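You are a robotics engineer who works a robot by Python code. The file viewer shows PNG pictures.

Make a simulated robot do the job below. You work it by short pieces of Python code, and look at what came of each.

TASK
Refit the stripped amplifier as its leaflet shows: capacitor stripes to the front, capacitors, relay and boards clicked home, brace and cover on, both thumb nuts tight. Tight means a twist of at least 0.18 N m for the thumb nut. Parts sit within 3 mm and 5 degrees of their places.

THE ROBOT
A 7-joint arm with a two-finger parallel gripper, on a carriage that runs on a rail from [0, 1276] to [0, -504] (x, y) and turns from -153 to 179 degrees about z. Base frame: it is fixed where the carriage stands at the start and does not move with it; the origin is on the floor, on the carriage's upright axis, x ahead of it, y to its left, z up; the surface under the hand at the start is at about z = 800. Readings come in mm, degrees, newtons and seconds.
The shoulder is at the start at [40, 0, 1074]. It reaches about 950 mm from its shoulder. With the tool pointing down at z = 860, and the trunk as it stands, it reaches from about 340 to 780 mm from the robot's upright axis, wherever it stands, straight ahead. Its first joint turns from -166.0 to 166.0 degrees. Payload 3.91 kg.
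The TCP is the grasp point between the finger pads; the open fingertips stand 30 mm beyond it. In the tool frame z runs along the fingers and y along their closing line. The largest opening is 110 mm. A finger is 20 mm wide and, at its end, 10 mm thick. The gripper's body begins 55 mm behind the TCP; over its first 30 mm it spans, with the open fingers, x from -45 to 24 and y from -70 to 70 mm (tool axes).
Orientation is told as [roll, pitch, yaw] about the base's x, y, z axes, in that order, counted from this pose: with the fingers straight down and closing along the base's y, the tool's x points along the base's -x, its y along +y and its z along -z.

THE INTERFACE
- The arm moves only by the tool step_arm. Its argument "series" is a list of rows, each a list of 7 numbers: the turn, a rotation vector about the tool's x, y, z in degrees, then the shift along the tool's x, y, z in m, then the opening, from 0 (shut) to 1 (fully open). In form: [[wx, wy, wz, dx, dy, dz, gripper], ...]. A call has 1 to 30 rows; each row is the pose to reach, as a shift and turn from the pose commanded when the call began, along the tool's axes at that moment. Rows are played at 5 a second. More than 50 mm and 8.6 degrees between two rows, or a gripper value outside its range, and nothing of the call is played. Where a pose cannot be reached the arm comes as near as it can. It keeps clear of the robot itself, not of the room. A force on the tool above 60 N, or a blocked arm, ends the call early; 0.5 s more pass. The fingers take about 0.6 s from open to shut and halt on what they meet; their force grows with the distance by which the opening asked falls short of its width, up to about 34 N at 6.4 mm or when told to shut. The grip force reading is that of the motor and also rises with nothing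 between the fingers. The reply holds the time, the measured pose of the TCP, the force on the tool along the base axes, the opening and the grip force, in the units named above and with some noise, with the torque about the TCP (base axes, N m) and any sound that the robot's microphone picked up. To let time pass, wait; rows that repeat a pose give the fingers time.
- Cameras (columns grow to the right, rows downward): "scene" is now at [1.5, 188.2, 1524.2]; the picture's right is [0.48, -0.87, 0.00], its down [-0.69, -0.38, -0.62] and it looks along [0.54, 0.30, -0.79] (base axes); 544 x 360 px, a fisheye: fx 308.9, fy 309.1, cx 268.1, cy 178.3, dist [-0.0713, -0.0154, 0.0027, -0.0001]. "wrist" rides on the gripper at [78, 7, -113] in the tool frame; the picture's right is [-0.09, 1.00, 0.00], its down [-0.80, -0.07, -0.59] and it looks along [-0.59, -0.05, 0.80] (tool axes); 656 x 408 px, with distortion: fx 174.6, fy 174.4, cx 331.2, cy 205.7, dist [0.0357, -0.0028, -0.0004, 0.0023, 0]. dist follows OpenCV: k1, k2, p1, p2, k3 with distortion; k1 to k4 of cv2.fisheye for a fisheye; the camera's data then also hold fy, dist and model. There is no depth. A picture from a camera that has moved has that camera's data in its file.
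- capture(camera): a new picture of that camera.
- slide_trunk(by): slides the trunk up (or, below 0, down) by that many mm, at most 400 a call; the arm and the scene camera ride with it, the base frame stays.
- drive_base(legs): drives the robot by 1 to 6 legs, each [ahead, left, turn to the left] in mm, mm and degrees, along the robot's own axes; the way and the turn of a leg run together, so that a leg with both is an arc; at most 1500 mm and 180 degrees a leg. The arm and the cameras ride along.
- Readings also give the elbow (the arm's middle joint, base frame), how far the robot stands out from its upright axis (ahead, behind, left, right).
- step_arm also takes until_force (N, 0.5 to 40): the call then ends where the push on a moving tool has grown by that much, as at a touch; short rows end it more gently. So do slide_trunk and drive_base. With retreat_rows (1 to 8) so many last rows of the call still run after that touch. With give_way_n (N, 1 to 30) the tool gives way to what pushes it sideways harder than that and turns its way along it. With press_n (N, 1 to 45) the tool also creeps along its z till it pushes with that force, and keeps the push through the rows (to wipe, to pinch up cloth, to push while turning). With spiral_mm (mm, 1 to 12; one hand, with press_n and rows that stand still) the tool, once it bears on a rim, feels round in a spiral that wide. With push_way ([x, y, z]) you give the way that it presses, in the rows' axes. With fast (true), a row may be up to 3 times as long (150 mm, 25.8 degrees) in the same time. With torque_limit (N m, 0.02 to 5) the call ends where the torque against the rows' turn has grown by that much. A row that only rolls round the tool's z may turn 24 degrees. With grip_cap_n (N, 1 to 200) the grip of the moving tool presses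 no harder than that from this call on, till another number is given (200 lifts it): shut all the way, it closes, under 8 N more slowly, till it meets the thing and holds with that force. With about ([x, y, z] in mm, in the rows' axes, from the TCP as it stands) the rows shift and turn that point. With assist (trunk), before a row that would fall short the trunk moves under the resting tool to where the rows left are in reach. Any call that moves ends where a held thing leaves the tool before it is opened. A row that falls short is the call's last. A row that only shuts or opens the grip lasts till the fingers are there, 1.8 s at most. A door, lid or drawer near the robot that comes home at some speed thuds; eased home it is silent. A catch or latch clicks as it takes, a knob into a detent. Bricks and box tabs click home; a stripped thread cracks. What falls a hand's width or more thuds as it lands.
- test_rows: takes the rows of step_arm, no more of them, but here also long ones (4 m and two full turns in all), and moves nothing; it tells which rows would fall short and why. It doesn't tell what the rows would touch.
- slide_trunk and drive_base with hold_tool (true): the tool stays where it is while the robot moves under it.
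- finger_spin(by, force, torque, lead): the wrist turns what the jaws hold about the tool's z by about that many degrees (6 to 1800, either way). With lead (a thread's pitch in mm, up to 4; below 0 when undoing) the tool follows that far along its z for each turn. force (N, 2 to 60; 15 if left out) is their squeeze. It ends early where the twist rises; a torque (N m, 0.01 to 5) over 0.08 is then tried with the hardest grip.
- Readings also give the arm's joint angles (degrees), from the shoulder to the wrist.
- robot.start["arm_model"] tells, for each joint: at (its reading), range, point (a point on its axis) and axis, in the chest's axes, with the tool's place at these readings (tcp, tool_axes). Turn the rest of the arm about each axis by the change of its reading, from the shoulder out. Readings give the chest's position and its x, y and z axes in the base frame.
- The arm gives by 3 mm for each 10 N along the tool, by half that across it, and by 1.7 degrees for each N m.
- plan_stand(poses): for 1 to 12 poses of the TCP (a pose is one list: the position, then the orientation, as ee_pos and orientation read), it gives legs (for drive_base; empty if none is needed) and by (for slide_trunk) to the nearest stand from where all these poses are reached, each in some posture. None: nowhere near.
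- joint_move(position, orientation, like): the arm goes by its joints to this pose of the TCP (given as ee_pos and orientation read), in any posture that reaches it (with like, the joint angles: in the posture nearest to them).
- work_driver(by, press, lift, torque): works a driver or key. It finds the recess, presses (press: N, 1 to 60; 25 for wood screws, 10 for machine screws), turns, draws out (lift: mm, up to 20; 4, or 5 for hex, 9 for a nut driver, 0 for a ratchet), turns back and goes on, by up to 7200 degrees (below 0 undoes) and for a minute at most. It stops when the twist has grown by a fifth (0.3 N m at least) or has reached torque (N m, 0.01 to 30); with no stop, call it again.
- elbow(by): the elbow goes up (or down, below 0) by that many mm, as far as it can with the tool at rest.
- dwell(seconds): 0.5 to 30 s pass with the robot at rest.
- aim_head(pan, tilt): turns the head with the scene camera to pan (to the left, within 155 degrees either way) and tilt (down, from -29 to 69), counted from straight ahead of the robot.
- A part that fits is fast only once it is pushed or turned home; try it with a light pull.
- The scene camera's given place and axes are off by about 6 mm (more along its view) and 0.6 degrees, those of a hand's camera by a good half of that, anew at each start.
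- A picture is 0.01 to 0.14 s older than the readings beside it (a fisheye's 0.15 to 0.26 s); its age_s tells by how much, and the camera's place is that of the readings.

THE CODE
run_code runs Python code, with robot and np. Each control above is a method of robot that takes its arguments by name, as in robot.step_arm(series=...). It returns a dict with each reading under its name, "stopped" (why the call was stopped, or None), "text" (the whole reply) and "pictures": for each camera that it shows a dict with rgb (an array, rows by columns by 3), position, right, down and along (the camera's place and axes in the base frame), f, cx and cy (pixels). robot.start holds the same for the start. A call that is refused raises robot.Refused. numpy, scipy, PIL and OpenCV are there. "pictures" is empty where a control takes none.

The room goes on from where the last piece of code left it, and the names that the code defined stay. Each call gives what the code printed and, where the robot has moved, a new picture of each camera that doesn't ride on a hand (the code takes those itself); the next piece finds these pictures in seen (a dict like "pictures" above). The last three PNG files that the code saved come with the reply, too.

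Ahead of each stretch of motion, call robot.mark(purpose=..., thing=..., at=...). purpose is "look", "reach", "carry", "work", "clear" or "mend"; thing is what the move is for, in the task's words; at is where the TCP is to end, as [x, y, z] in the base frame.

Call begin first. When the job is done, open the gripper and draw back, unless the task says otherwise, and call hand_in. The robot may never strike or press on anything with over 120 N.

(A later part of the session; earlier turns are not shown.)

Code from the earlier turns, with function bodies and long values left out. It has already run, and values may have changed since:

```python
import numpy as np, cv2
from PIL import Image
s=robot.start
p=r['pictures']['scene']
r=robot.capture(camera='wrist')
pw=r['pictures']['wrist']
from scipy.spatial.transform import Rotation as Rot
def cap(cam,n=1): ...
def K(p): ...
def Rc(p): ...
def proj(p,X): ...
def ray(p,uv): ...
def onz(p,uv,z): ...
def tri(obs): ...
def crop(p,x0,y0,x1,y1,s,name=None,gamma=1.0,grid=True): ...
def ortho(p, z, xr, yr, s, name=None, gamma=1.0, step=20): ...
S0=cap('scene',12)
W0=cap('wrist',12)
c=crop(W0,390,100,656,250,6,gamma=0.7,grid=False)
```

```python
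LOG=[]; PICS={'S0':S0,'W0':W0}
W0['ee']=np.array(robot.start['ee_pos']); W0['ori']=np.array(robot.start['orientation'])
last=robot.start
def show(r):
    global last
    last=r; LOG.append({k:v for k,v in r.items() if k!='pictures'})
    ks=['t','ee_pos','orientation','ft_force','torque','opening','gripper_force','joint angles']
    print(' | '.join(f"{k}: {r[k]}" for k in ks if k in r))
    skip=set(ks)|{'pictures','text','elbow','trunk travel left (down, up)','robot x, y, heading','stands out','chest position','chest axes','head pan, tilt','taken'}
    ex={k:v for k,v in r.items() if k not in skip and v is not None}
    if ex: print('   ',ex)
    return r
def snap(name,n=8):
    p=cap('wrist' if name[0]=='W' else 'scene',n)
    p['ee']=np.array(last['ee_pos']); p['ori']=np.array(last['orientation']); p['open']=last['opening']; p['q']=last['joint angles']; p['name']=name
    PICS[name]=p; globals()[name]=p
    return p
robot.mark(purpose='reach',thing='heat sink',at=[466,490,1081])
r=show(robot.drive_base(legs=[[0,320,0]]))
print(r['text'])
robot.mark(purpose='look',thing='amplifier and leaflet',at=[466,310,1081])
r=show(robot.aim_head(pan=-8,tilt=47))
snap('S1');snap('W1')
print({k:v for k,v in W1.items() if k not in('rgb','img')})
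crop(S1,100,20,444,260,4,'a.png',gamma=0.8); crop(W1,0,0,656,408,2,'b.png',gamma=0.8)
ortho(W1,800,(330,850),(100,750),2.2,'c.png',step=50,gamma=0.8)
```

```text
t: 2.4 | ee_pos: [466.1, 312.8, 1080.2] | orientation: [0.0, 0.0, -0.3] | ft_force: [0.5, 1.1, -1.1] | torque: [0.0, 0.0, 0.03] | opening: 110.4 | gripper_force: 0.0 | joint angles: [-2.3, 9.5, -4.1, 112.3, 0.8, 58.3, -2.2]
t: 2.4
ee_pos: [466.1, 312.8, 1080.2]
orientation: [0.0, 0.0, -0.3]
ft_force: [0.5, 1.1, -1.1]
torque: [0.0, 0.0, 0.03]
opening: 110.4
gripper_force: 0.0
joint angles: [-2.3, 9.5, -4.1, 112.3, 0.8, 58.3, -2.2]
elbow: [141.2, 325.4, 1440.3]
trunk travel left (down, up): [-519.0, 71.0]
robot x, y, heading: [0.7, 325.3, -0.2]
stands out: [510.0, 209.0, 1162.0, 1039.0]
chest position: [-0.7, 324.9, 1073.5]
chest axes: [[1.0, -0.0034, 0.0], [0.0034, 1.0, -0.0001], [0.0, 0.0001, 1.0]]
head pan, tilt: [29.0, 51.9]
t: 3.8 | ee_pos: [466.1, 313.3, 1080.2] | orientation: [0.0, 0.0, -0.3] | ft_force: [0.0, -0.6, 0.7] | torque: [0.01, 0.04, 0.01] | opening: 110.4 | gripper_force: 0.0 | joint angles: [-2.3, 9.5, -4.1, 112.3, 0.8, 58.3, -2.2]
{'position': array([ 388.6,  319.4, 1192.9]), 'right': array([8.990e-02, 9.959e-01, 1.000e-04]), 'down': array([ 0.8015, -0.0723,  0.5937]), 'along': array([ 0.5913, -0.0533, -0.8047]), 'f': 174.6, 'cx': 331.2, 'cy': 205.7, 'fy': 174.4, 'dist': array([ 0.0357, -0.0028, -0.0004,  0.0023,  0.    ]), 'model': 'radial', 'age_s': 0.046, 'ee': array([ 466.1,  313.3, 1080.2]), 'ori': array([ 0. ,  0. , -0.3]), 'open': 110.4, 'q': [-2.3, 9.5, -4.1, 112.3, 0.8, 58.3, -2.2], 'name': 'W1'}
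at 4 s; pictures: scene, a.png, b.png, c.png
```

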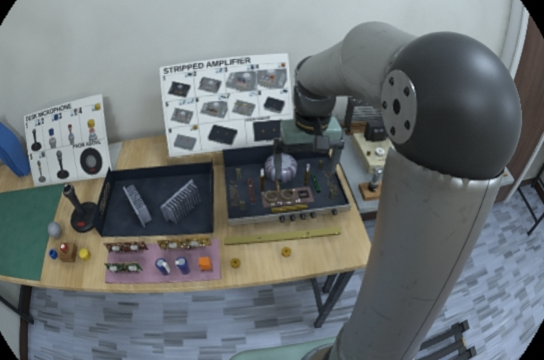

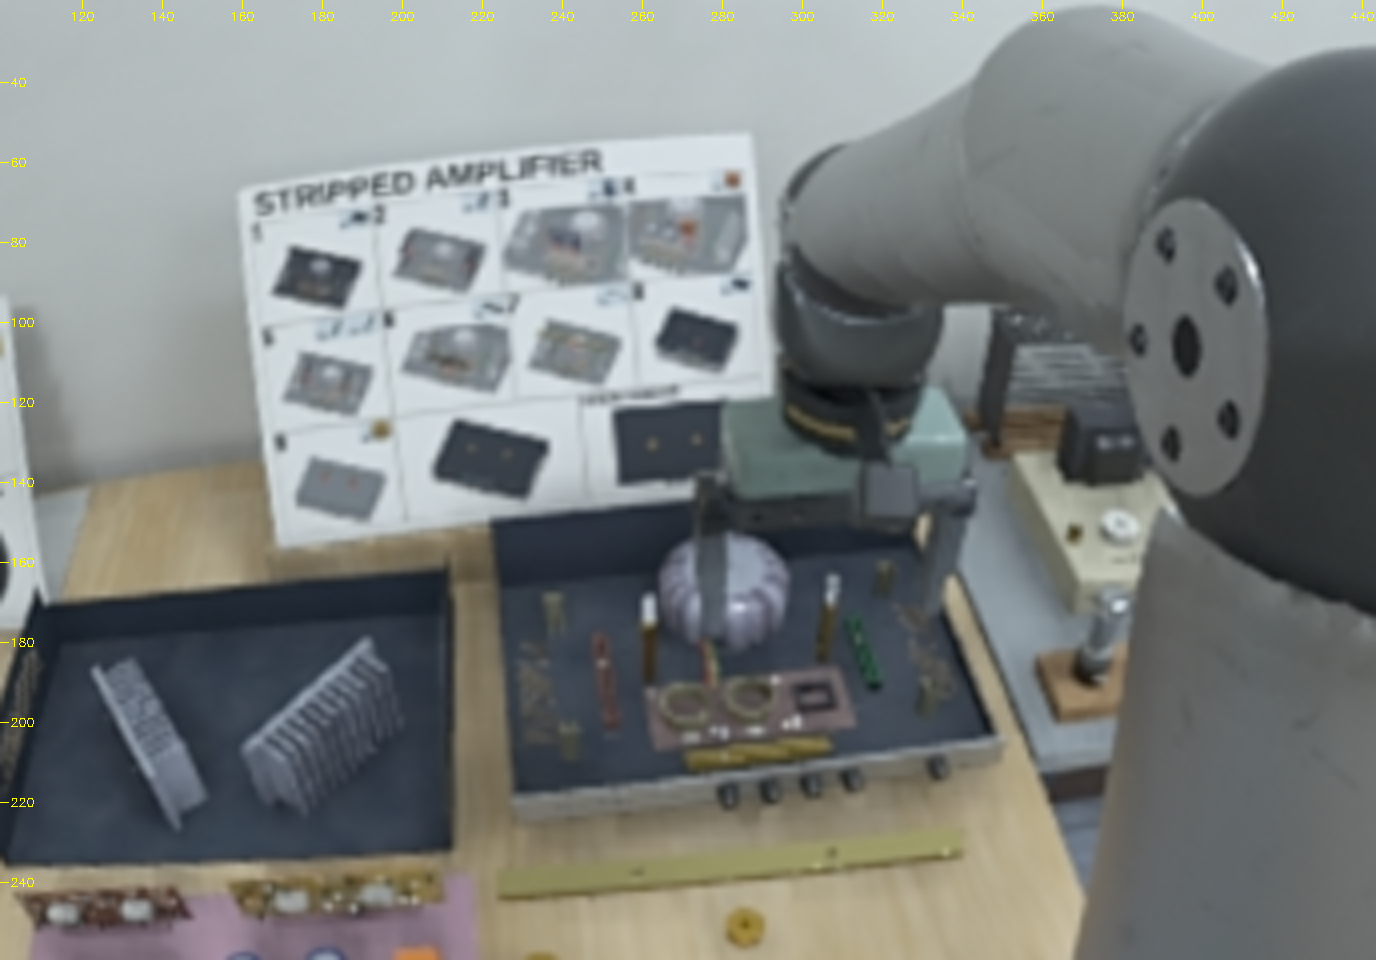

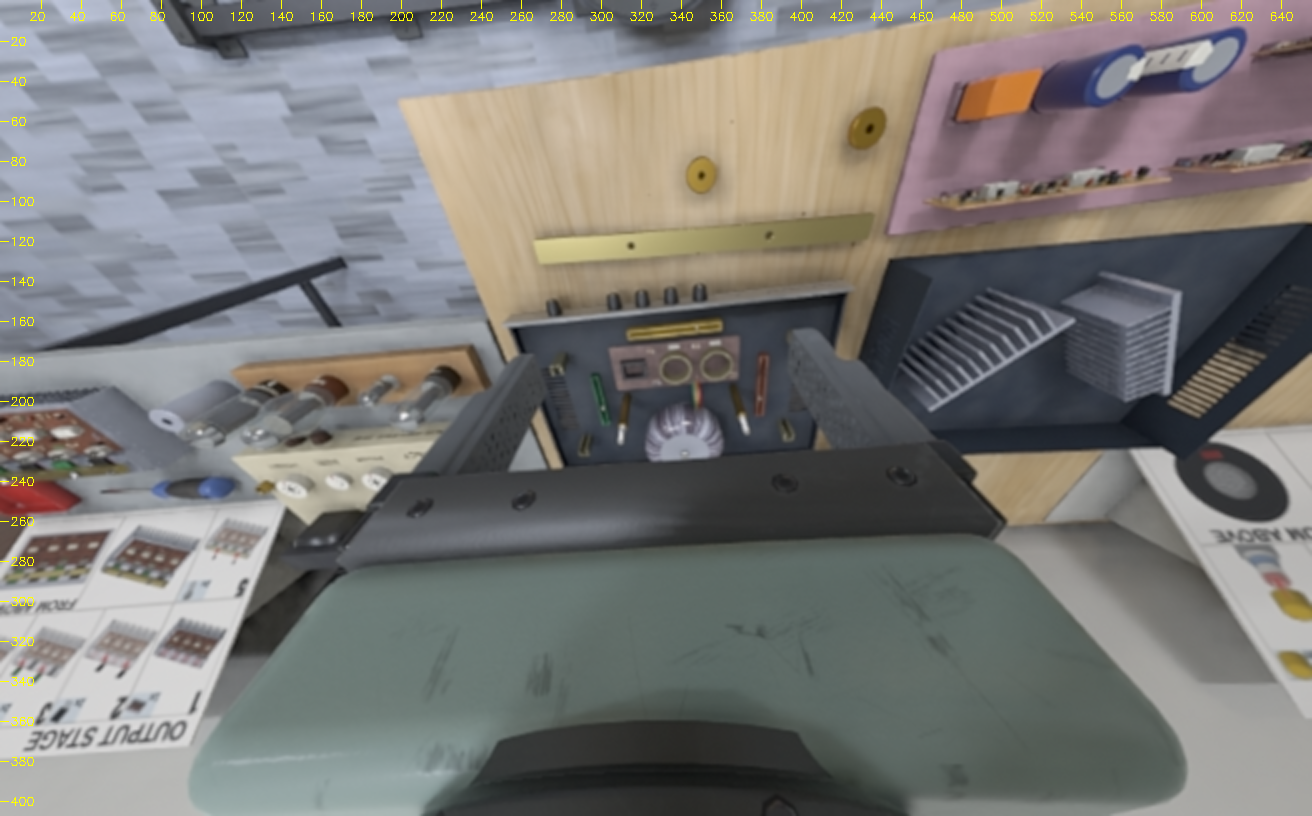

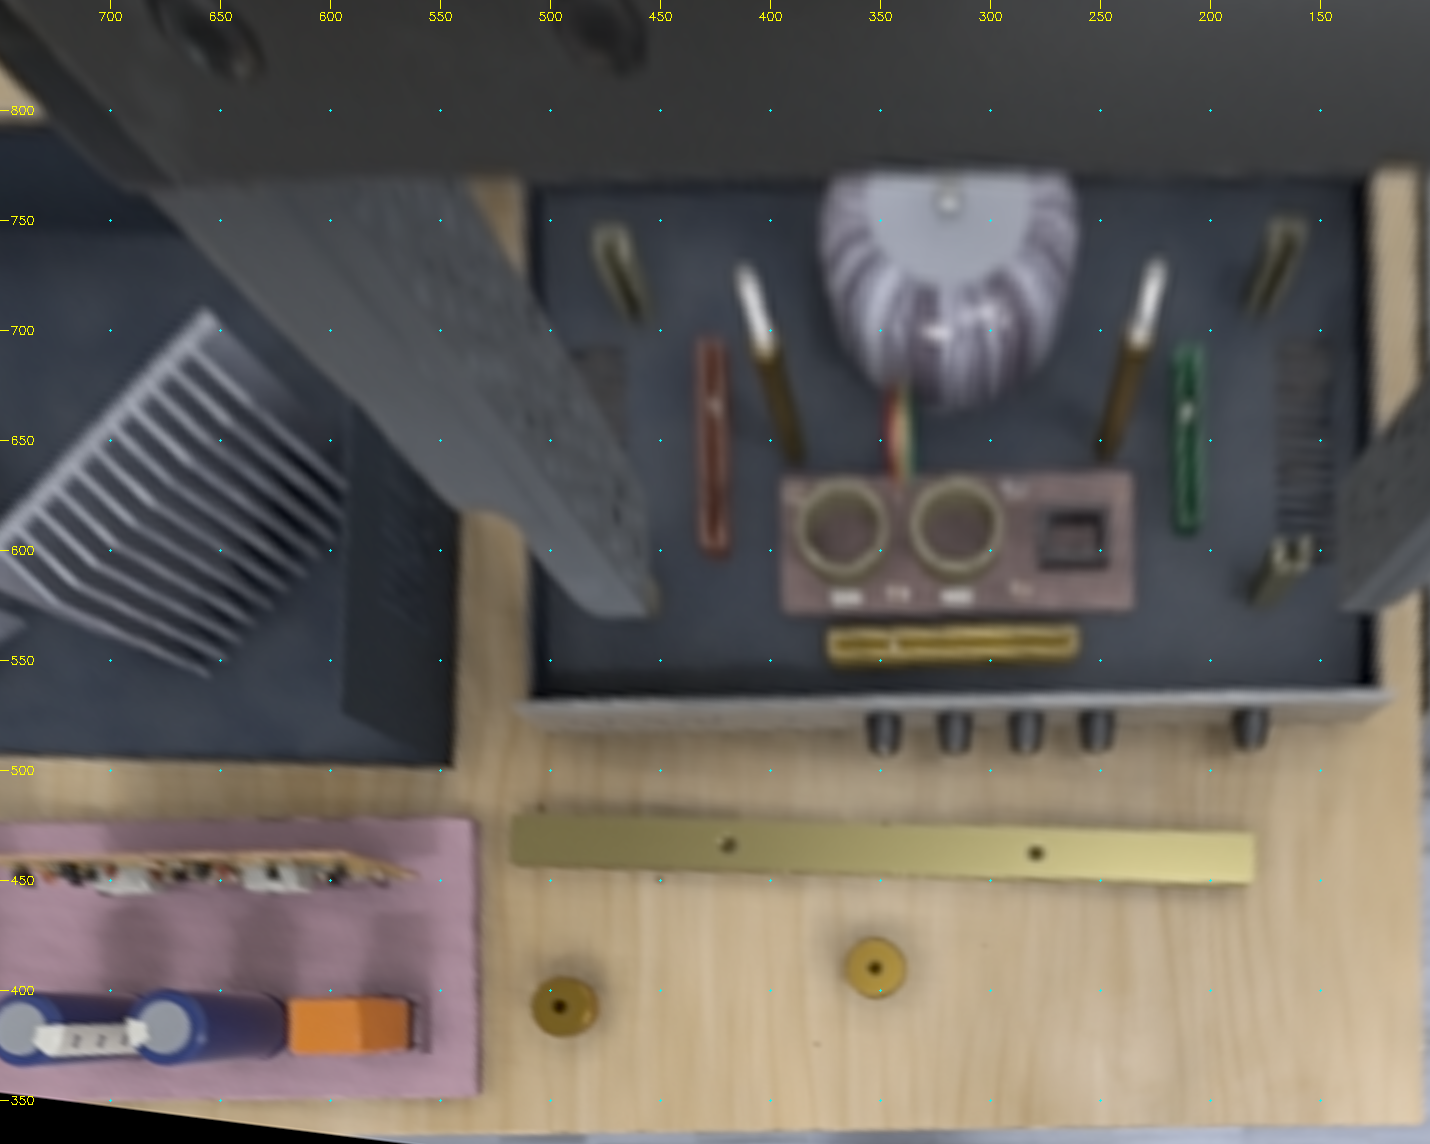

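```python
robot.mark(purpose='reach',thing='heat sink',at=[466,490,1081])
r=show(robot.drive_base(legs=[[0,176,0]]))
print(r['robot x, y, heading'])
snap('S2');snap('W2')
print({k:v for k,v in W2.items() if k not in('rgb','img')})
crop(S2,130,50,400,290,5,'a.png',gamma=0.8); crop(W2,0,0,656,408,2,'b.png',gamma=0.8)
ortho(W2,800,(330,850),(350,1000),2.2,'c.png',step=50,gamma=0.8)
```

```text
t: 5.1 | ee_pos: [465.4, 491.9, 1080.6] | orientation: [-0.1, 0.0, -0.2] | ft_force: [-0.2, -0.2, -0.8] | torque: [-0.04, -0.01, 0.01] | opening: 110.4 | gripper_force: 0.0 | joint angles: [-2.3, 9.5, -4.1, 112.3, 0.7, 58.3, -2.1]
[-1.4, 503.9, -0.2]
{'position': array([ 387.7,  498.3, 1192.9]), 'right': array([ 0.0905,  0.9959, -0.0018]), 'down': array([ 0.801 , -0.0717,  0.5942]), 'along': array([ 0.5916, -0.0553, -0.8043]), 'f': 174.6, 'cx': 331.2, 'cy': 205.7, 'fy': 174.4, 'dist': array([ 0.0357, -0.0028, -0.0004,  0.0023,  0.    ]), 'model': 'radial', 'age_s': 0.019, 'ee': array([ 465.4,  491.9, 1080.6]), 'ori': array([-0.1,  0. , -0.2]), 'open': 110.4, 'q': [-2.3, 9.5, -4.1, 112.3, 0.7, 58.3, -2.1], 'name': 'W2'}
at 5 s; pictures: scene, a.png, b.png, c.png
```

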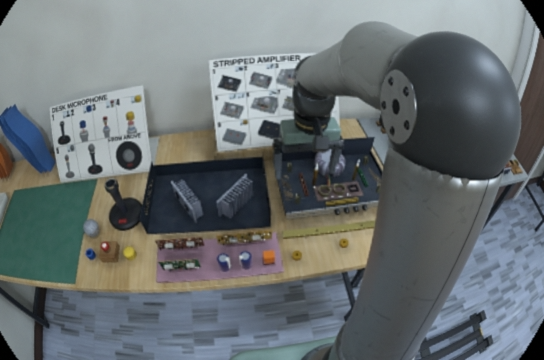

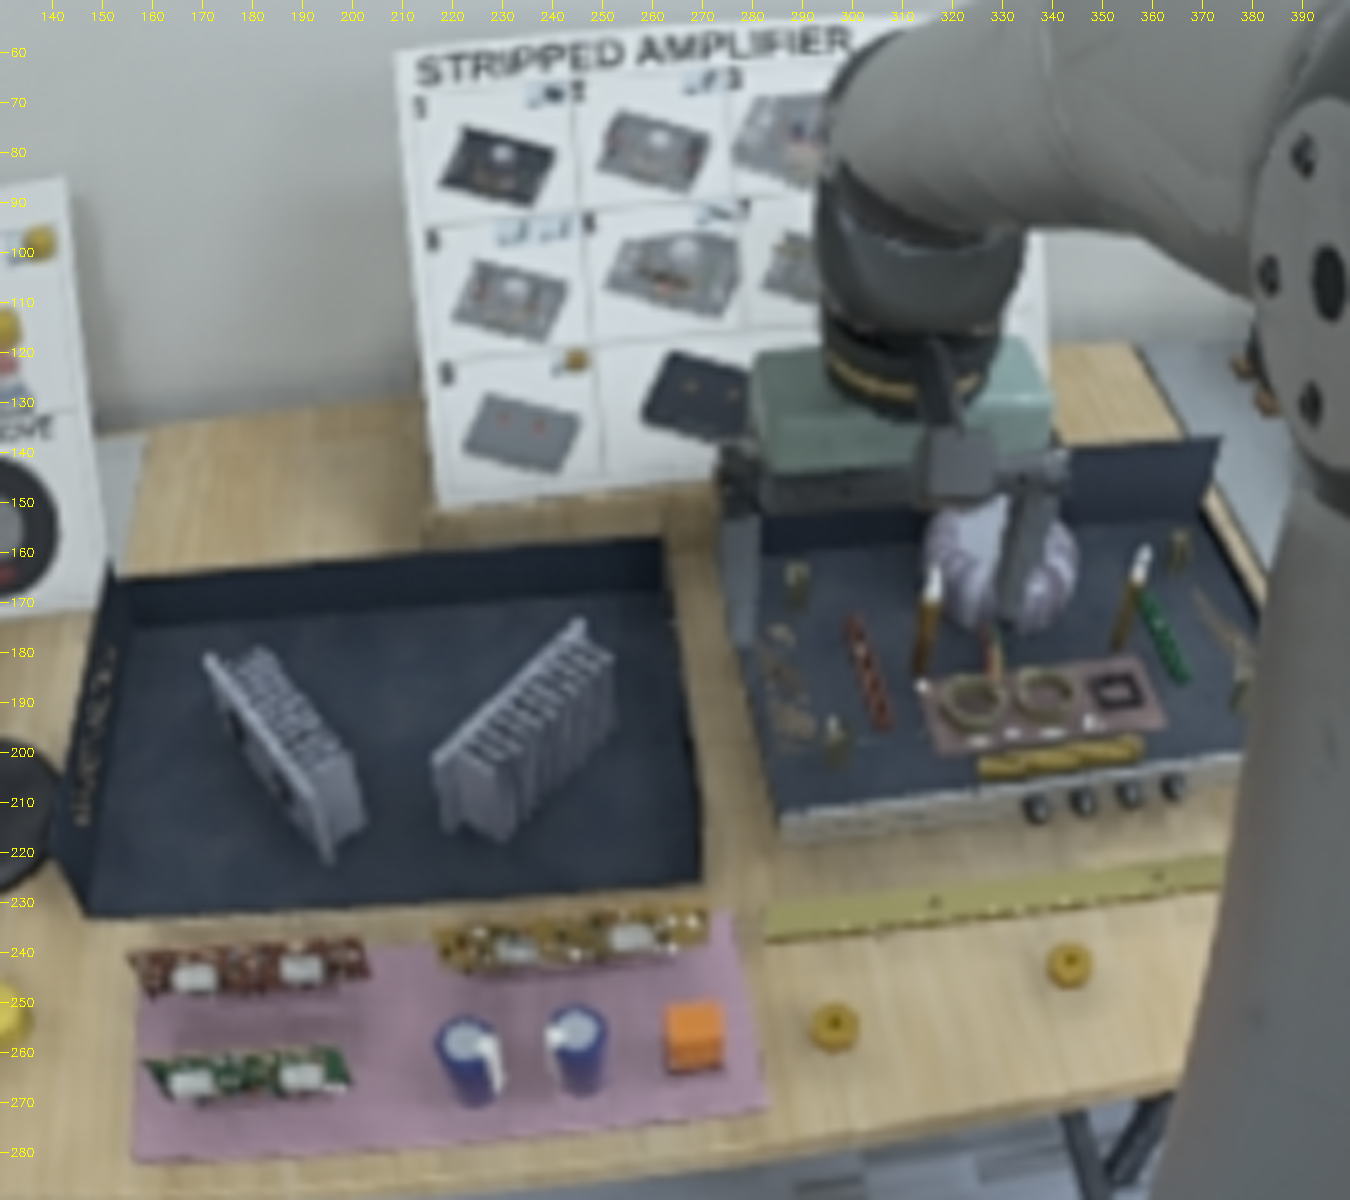

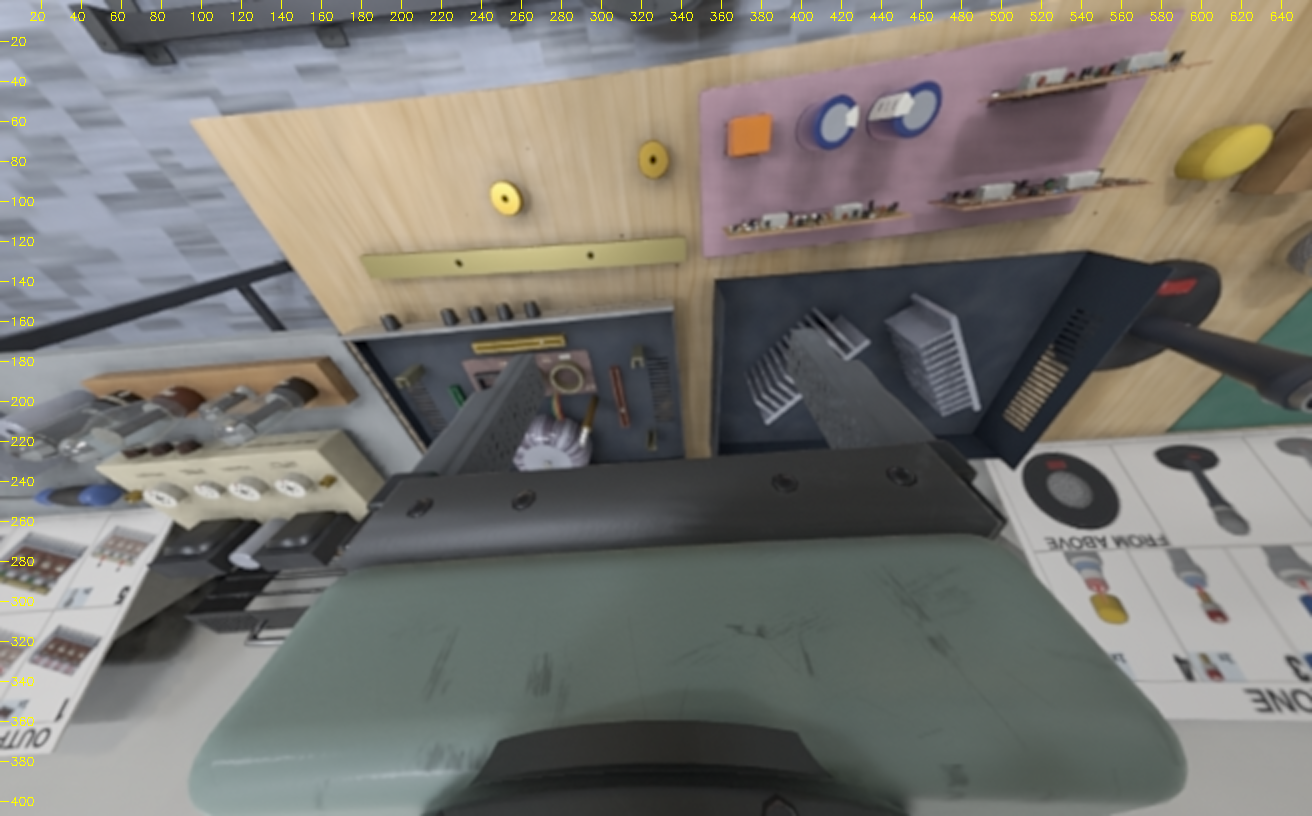

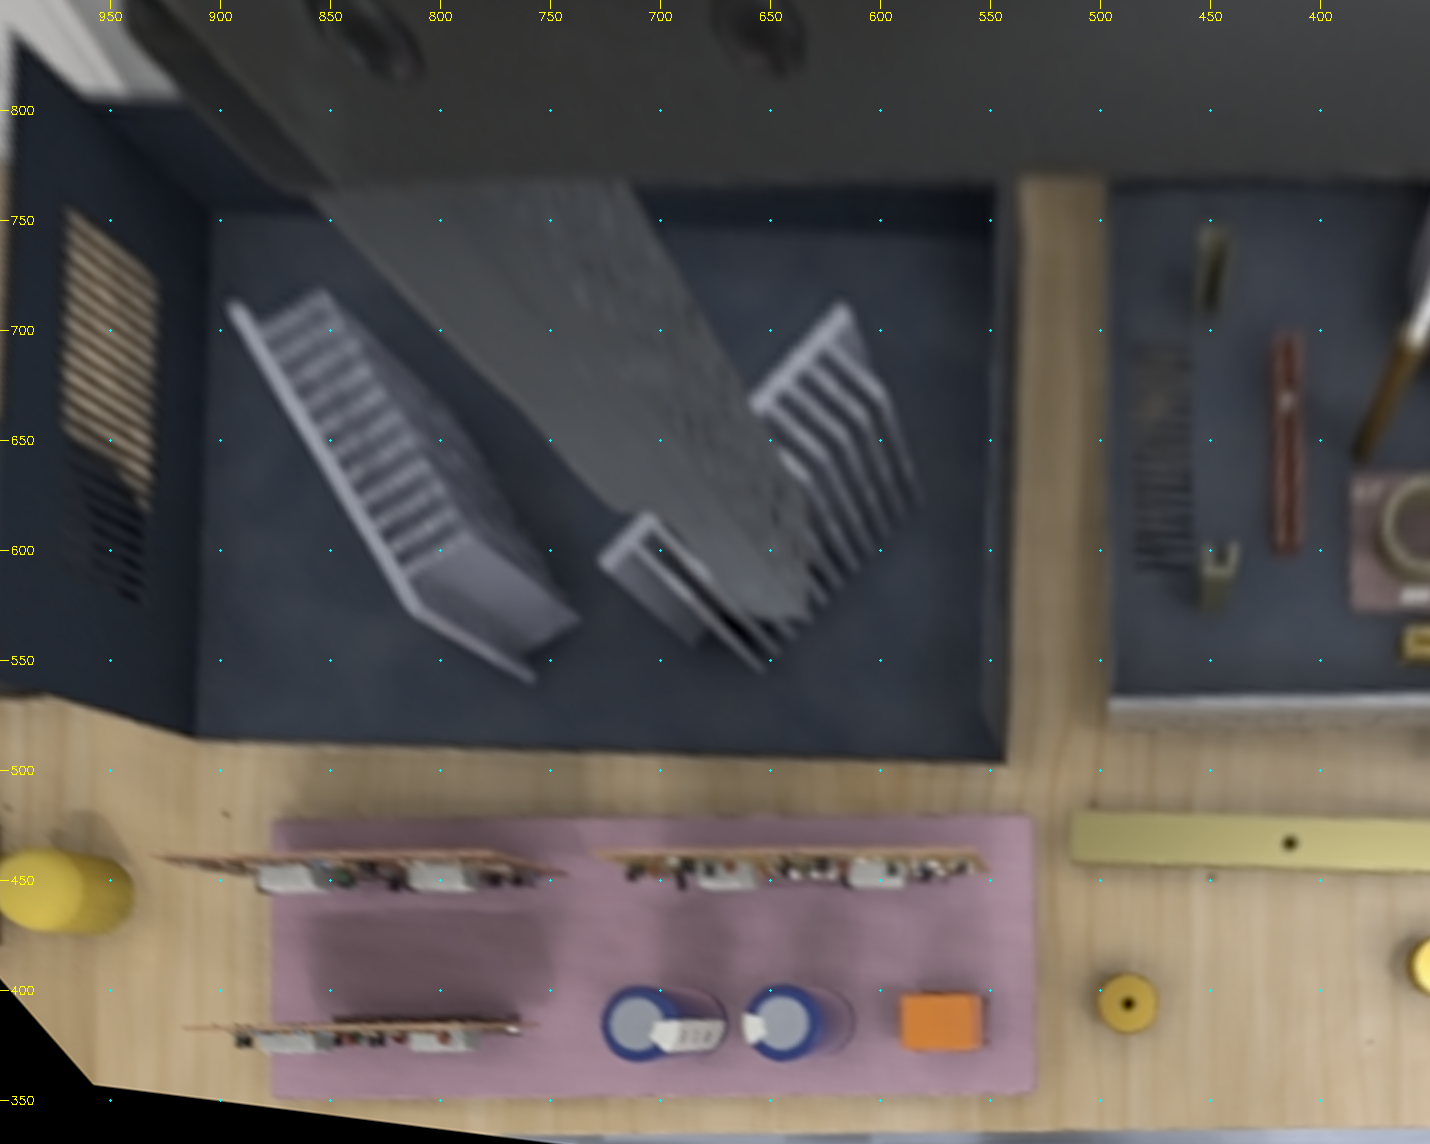

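```python
def px(x,y,x0,y0,s): return (x0+x/s-0.5,y0+y/s-0.5)
LF={}
LF['tl']=tri([(S0,px(228,68,245,8,9)),(S1,px(239,188,100,20,4)),(S2,px(394,53,130,50,5))])
LF['bl']=tri([(S0,px(55,768,245,8,9)),(S1,px(280,548,100,20,4)),(S2,px(437,509,130,50,5))])
LF['tr']=tri([(S0,px(1288,338,245,8,9)),(S1,px(750,134,100,20,4))])
for k,v in LF.items(): print(k,v)
# gripper mask in the wrist picture (open fingers)
gm=np.zeros((408,656),np.uint8)
cv2.fillPoly(gm,[np.array([[93,408],[94,380],[165,288],[172,272],[192,237],[470,220],[503,260],[510,280],[594,378],[594,408]])],1)
gbody=gm.copy()
cv2.fillPoly(gm,[np.array([[203,238],[257,176],[272,180],[272,195],[255,238]]),np.array([[392,165],[408,162],[465,222],[412,228],[393,188]])],1)
R0=np.diag([-1.,1,-1])
def Rori(o): return Rot.from_euler('xyz',o,degrees=True).as_matrix()@R0
def oriR(R): return Rot.from_matrix(R@R0).as_euler('xyz',degrees=True)
# nominal camera in tool frame
Rs=[Rori(p['ori']).T@Rc(p).T for p in (W0,W1,W2)]
RTC=Rot.from_matrix(Rs).mean().as_matrix()
ts=[Rori(p['ori']).T@(p['position']-p['ee']) for p in (W0,W1,W2)]
print(RTC,ts)
TTC=np.mean(ts,0)
def vcam(pos,ori):
    R=Rori(ori); p={k:W0[k] for k in('f','fy','cx','cy','dist','model')}
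    C=R@RTC; p['right'],p['down'],p['along']=C.T; p['position']=np.array(pos)+R@TTC
    return p
def vis(p,X):
    uv=proj(p,X); out=[]
    for (u,v),x in zip(uv,np.atleast_2d(X)):
        ok=(x-p['position'])@p['along']>0 and 3<u<652 and 3<v<404 and not gm[int(v),int(u)]
        out.append((int(u),int(v)) if ok else None)
    return out
tl,bl,tr=LF['tl'][0],LF['bl'][0],LF['tr'][0]
pan=[tl+(tr-tl)*(i%4+.5)/4+(bl-tl)*(0.1+0.29*(i//4+.5)) for i in range(8)]
for pos,ori in [([560,570,1040],[0,0,70]),([560,570,1040],[0,0,90]),([560,560,1060],[0,0,80]),([590,630,1000],[0,0,137]),([560,560,1040],[0,-20,80])]:
    print(pos,ori,vis(vcam(pos,ori),np.array(pan)))
```

```text
tl (array([ 950.16534079,  702.3962257 , 1114.65354152]), [array([ 1. , -0.6]), array([-2.2,  1.3]), array([ 1.5, -0.1])])
bl (array([799.53195363, 700.71510883, 841.95545788]), [array([ 1.1, -0.6]), array([-2.1,  1. ]), array([1.5, 0.2])])
tr (array([ 939.79343324,  269.37851874, 1122.69023963]), [array([ 0.1, -0.4]), array([0. , 0.4])])
[[-8.74615653e-02 -8.01238154e-01 -5.91918825e-01]
 [ 9.96167867e-01 -7.02074888e-02 -5.21583044e-02]
 [ 2.34089270e-04 -5.94212360e-01  8.04308160e-01]] [array([  78.18993252,    5.836476  , -111.7       ]), array([  77.53087703,    5.69412919, -112.7       ]), array([  77.72186679,    5.93272768, -112.31052562])]
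[560, 570, 1040] [0, 0, 70] [(131, 330), (23, 298), None, None, None, (123, 232), (5, 164), None]
[560, 570, 1040] [0, 0, 90] [None, None, None, None, (118, 232), (30, 158), None, None]
[560, 560, 1060] [0, 0, 80] [(100, 301), None, None, None, (171, 249), (107, 198), None, None]
[590, 630, 1000] [0, 0, 137] [None, None, None, None, None, None, None, None]
[560, 560, 1040] [0, -20, 80] [(119, 277), None, None, None, (170, 225), (76, 187), None, None]
at 5 s; pictures: none, as the robot has not moved
```

```python
from scipy.spatial.transform import Slerp
from scipy.ndimage import gaussian_filter1d
def toolpose(p):
    U,_,Vt=np.linalg.svd(Rc(p).T@RTC.T); R=U@Vt
    return p['position']-R@TTC,R
CMD={'p':np.array(last['ee_pos'],float),'R':Rori(last['orientation']),'g':1.0}
def sync():
    CMD['p']=np.array(last['ee_pos'],float); CMD['R']=Rori(last['orientation'])
def mkrows(poses,start=None):
    p0,Rs_=(CMD['p'],CMD['R']) if start is None else start
    rows=[];prev=np.zeros(3)
    for p,R,g in poses:
        w=Rot.from_matrix(Rs_.T@R).as_rotvec(degrees=True); n=np.linalg.norm(w)
        if n>90:
            w2=w*(n-360)/n
            if np.linalg.norm(w2-prev)<np.linalg.norm(w-prev): w=w2
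        prev=w
        rows.append([*map(float,w),*map(float,Rs_.T@(p-p0)/1000),float(np.clip(g,0,1))])
    return rows
def plan(wps,v=42,w=8.0,blend=25,ease=True,start=None):
    # wps: (pos, ori or matrix or None, grip or None); corners are rounded over about `blend` mm
    st=start or (CMD['p'],CMD['R'],CMD['g'])
    P=[st[0]];Rr=[st[1]];G=[st[2]]
    for wp in wps:
        wp=list(wp)+[None]*(3-len(wp))
        P.append(np.array(wp[0],float))
        o=wp[1]; Rr.append(Rr[-1] if o is None else (np.array(o) if np.ndim(o)==2 else Rori(o)))
        G.append(G[-1] if wp[2] is None else wp[2])
    P=np.array(P)
    T=[0]
    for i in range(1,len(P)):
        a=np.degrees(Rot.from_matrix(Rr[i-1].T@Rr[i]).magnitude())
        T.append(T[-1]+max(np.linalg.norm(P[i]-P[i-1])/v,a/w,0.02))
    T=np.array(T); sl=Slerp(T,Rot.from_matrix(Rr))
    def lin(t): return np.array([np.interp(t,T,P[:,k]) for k in range(3)])
    def pos(t):
        for i in range(1,len(P)-1):
            l0=np.linalg.norm(P[i]-P[i-1]);l1=np.linalg.norm(P[i+1]-P[i])
            if l0<1e-3 or l1<1e-3: continue
            b=blend[i-1] if np.ndim(blend) else blend
            if b<=0: continue
            ta=T[i]-(T[i]-T[i-1])*min(.5,b/l0); tb=T[i]+(T[i+1]-T[i])*min(.5,b/l1)
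            if ta<t<tb:
                u=(t-ta)/(tb-ta); return (1-u)**2*lin(ta)+2*u*(1-u)*P[i]+u*u*lin(tb)
        return lin(t)
    n=max(1,int(np.ceil(T[-1]-1e-6)))
    while True:
        wt=np.ones(n)
        if ease and n>=3:
            ramp=[.4,.75] if n>=5 else [.6]
            for k,x in enumerate(ramp): wt[k]=x; wt[-1-k]=x
        if wt.sum()>=T[-1]-1e-6: break
        n+=1
    ts=np.minimum(np.cumsum(wt)/wt.sum()*T[-1],T[-1])
    return [(pos(t),sl(t).as_matrix(),float(np.interp(t,T,G))) for t in ts]
def run(poses,quiet=False,**kw):
    k=int(np.ceil(len(poses)/30)); sz=int(np.ceil(len(poses)/k))
    for i in range(0,len(poses),sz):
        ch=poses[i:i+sz]
        r=robot.step_arm(series=mkrows(ch),**kw); show(r)
        CMD['p'],CMD['R'],CMD['g']=np.array(ch[-1][0]),ch[-1][1],ch[-1][2]
        if r['stopped']:
            print('STOPPED',r['stopped']); sync(); break
    return r
def go(wps,v=42,w=8.0,blend=25,**kw): return run(plan(wps,v,w,blend),**kw)
def test(poses):
    if len(poses)>30: poses=[poses[int(round(i))] for i in np.linspace(0,len(poses)-1,30)]
    r=robot.test_rows(series=mkrows(poses)); print(r['text']); return r
best=[]
for x in (520,560,600):
  for y in (530,570,610):
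    for z in (1020,1050,1080):
      for yaw in (40,50,60,70,80):
        vv=vis(vcam([x,y,z],[0,0,yaw]),np.array(pan))
        best.append((sum(q is not None for q in vv[1:7]),x,y,z,yaw,vv))
best.sort(key=lambda a:-a[0])
for b in best[:12]: print(b)
ps=plan([([560,570,1050],[0,0,60]),([598,634,950],[0,0,136.6],0.55)]); print(len(ps)); test(ps)
```

```text
(4, 520, 530, 1080, 80, [(113, 300), (23, 261), None, None, (174, 254), (119, 212), (27, 143), None])
(4, 520, 610, 1080, 50, [None, (131, 304), (29, 280), None, None, (177, 251), (101, 222), None])
(4, 560, 570, 1080, 60, [None, (123, 288), (7, 249), None, None, (179, 235), (100, 192), None])
(4, 560, 570, 1080, 80, [(108, 283), (3, 232), None, None, (175, 236), (114, 185), (5, 93), None])
(4, 560, 610, 1080, 50, [None, (138, 295), (30, 266), None, None, (184, 241), (106, 207), None])
(4, 560, 610, 1080, 70, [(129, 289), (25, 246), None, None, (186, 240), (120, 194), (6, 117), None])
(4, 600, 530, 1080, 70, [None, (126, 273), (4, 218), None, None, (189, 222), (115, 167), None])
(4, 600, 570, 1080, 60, [None, (136, 278), (17, 234), None, None, (192, 225), (112, 177), None])
(4, 600, 570, 1080, 80, [(132, 278), (33, 224), None, None, (195, 232), (139, 178), (35, 82), None])
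(4, 600, 610, 1080, 50, [None, (146, 285), (32, 251), None, None, (193, 230), (111, 192), None])
(4, 600, 610, 1080, 70, [(147, 282), (45, 235), None, None, (203, 233), (138, 184), (26, 99), None])
(3, 520, 530, 1020, 60, [None, (100, 353), None, None, None, (164, 285), (76, 252), None])
19
every row is in reach
at 5 s; pictures: scene
```

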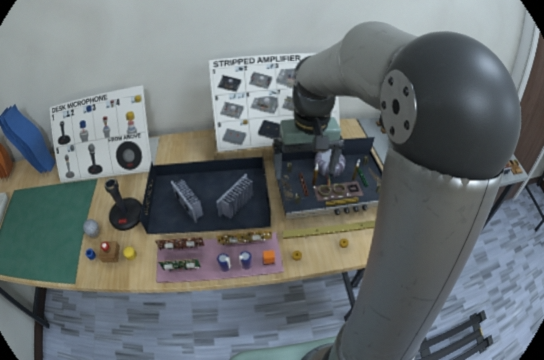

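```python
robot.mark(purpose='reach',thing='heat sink',at=[594,629,875])
r=go([([575,550,1065],[0,0,76])])
snap('S3');snap('W3',16)
def rect(p,o,ex,ey,wd,ht,s,name,gamma=1):
    a,b=np.meshgrid(np.arange(0,wd,1/s),np.arange(0,ht,1/s))
    X=o+a.ravel()[:,None]*ex+b.ravel()[:,None]*ey
    uv=proj(p,X).astype(np.float32)
    c=cv2.remap(p['img'],uv[:,0].reshape(a.shape),uv[:,1].reshape(a.shape),cv2.INTER_CUBIC)
    c=(np.clip(c/255,0,1)**gamma*255).astype(np.uint8)
    if name: Image.fromarray(c).save(name)
    return c
unit=lambda v:np.array(v,float)/np.linalg.norm(v)
crop(W3,0,0,656,408,2,'a.png',gamma=0.8)
rect(W3,tl,unit(tr-tl),unit(bl-tl),440,320,3.5,'b.png')
print(toolpose(W3)[0],oriR(toolpose(W3)[1]))
```

```text
t: 7.8 | ee_pos: [575.8, 548.0, 1065.7] | orientation: [0.2, 0.3, 76.0] | ft_force: [0.9, -0.3, -0.8] | torque: [-0.02, 0.03, -0.01] | opening: 110.4 | gripper_force: 0.1 | joint angles: [1.9, 26.1, 9.5, 91.1, -4.7, 63.5, -67.3]
    {"joints allow a turn about the tool's z of": [290.0, -150.0]}
[ 574.21522906  548.31853059 1065.16978052] [ 0.19518386  0.128473   75.9426294 ]
at 8 s; pictures: scene, a.png, b.png
```

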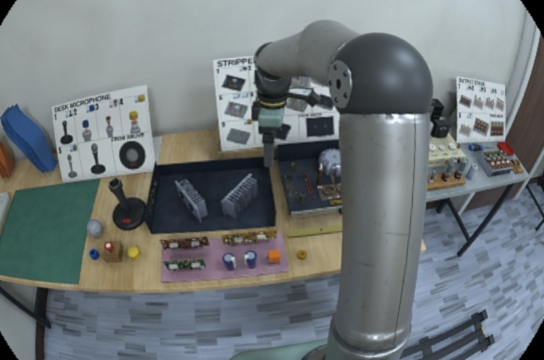

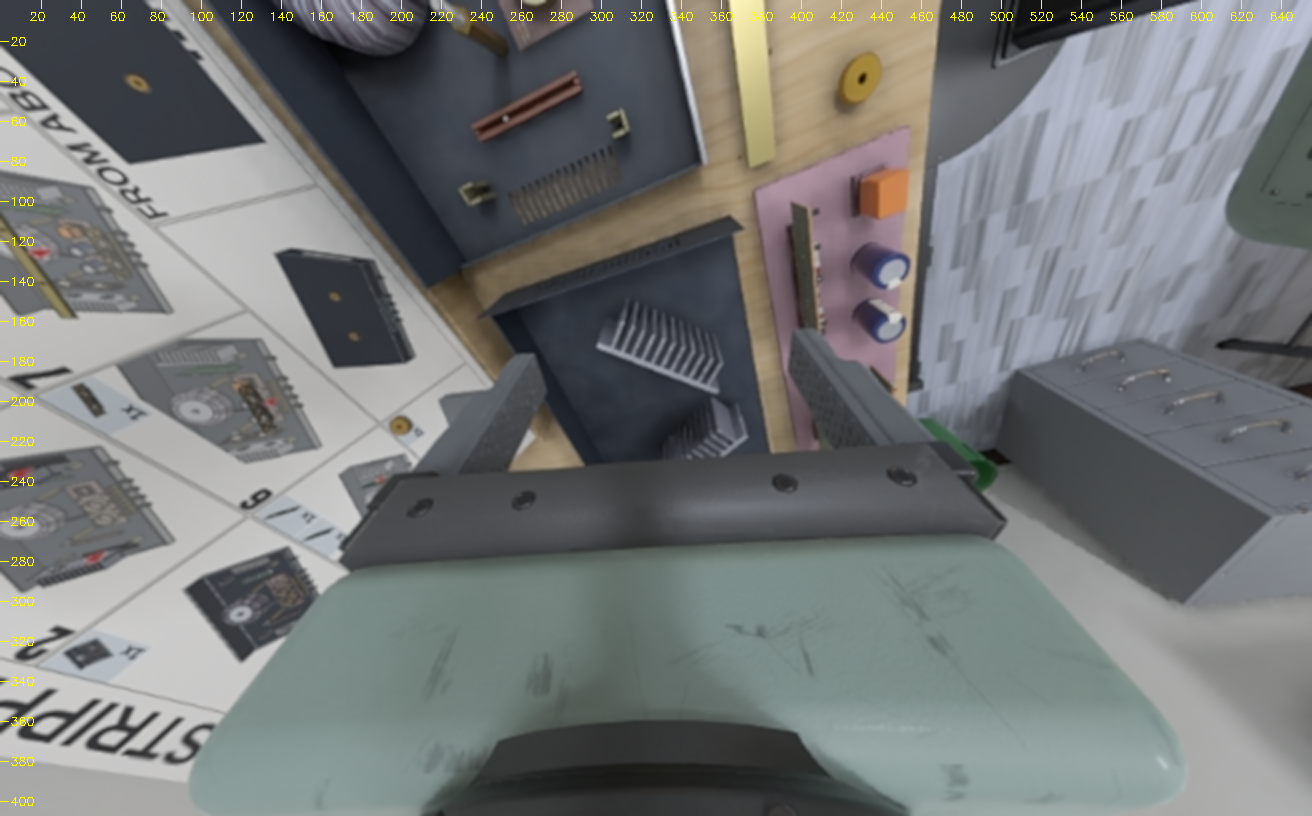

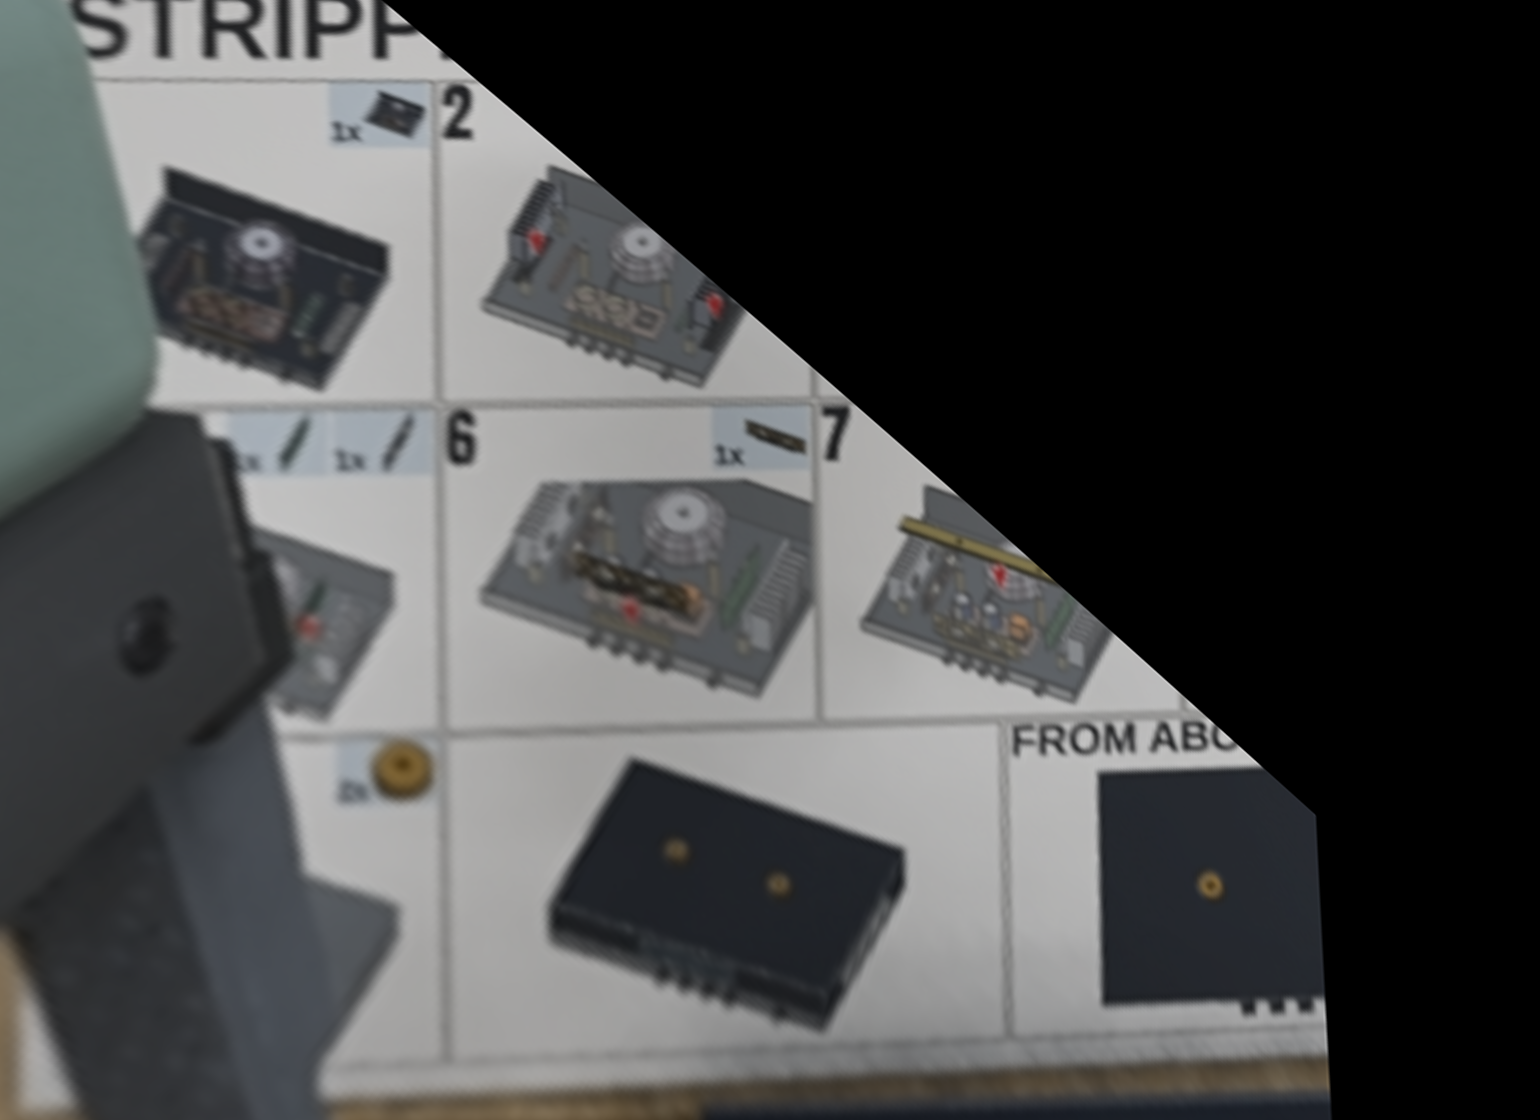

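```python
r=go([([595,630.3,935],[0,0,136.6],0.6)])
snap('S4');snap('W4')
crop(W4,0,0,656,408,2,'a.png',gamma=0.8)
ortho(W4,871,(500,720),(520,740),5,'b.png',gamma=0.8)
print(toolpose(W4)[0],oriR(toolpose(W4)[1]))
for p in (S2,S3,S4): print(p['position'],p['along'])
print(r['text'])
```

```text
t: 10.6 | ee_pos: [595.1, 632.6, 934.2] | orientation: [0.3, 0.0, 136.8] | ft_force: [0.2, 0.0, -0.5] | torque: [0.04, -0.03, 0.03] | opening: 65.1 | gripper_force: 0.1 | joint angles: [1.6, 41.4, 21.5, 90.7, -18.2, 51.6, -110.3]
    {"joints allow a turn about the tool's z of": [340.0, -90.0]}
[594.33570992 629.87084168 935.63903181] [ 3.27826707e-01 -5.40619404e-03  1.36777506e+02]
[  15.8  642.2 1531.1] [ 0.6762 -0.0959 -0.7305]
[  15.9  641.  1531.2] [ 0.6761 -0.0954 -0.7306]
[  15.6  640.7 1531.3] [ 0.6762 -0.0953 -0.7305]
t: 10.6
ee_pos: [595.1, 632.6, 934.2]
orientation: [0.3, 0.0, 136.8]
ft_force: [0.2, 0.0, -0.5]
torque: [0.04, -0.03, 0.03]
opening: 65.1
gripper_force: 0.1
joint angles: [1.6, 41.4, 21.5, 90.7, -18.2, 51.6, -110.3]
elbow: [316.3, 505.1, 1334.8]
joints allow a turn about the tool's z of: [340.0, -90.0]
trunk travel left (down, up): [-519.0, 71.0]
robot x, y, heading: [-1.3, 504.0, -0.2]
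stands out: [671.0, 209.0, 984.0, 1216.0]
chest position: [-0.1, 502.5, 1074.1]
chest axes: [[1.0, -0.0015, 0.0001], [0.0015, 1.0, 0.0001], [-0.0001, -0.0001, 1.0]]
head pan, tilt: [-7.9, 46.9]
at 11 s; pictures: scene, a.png, b.png
```

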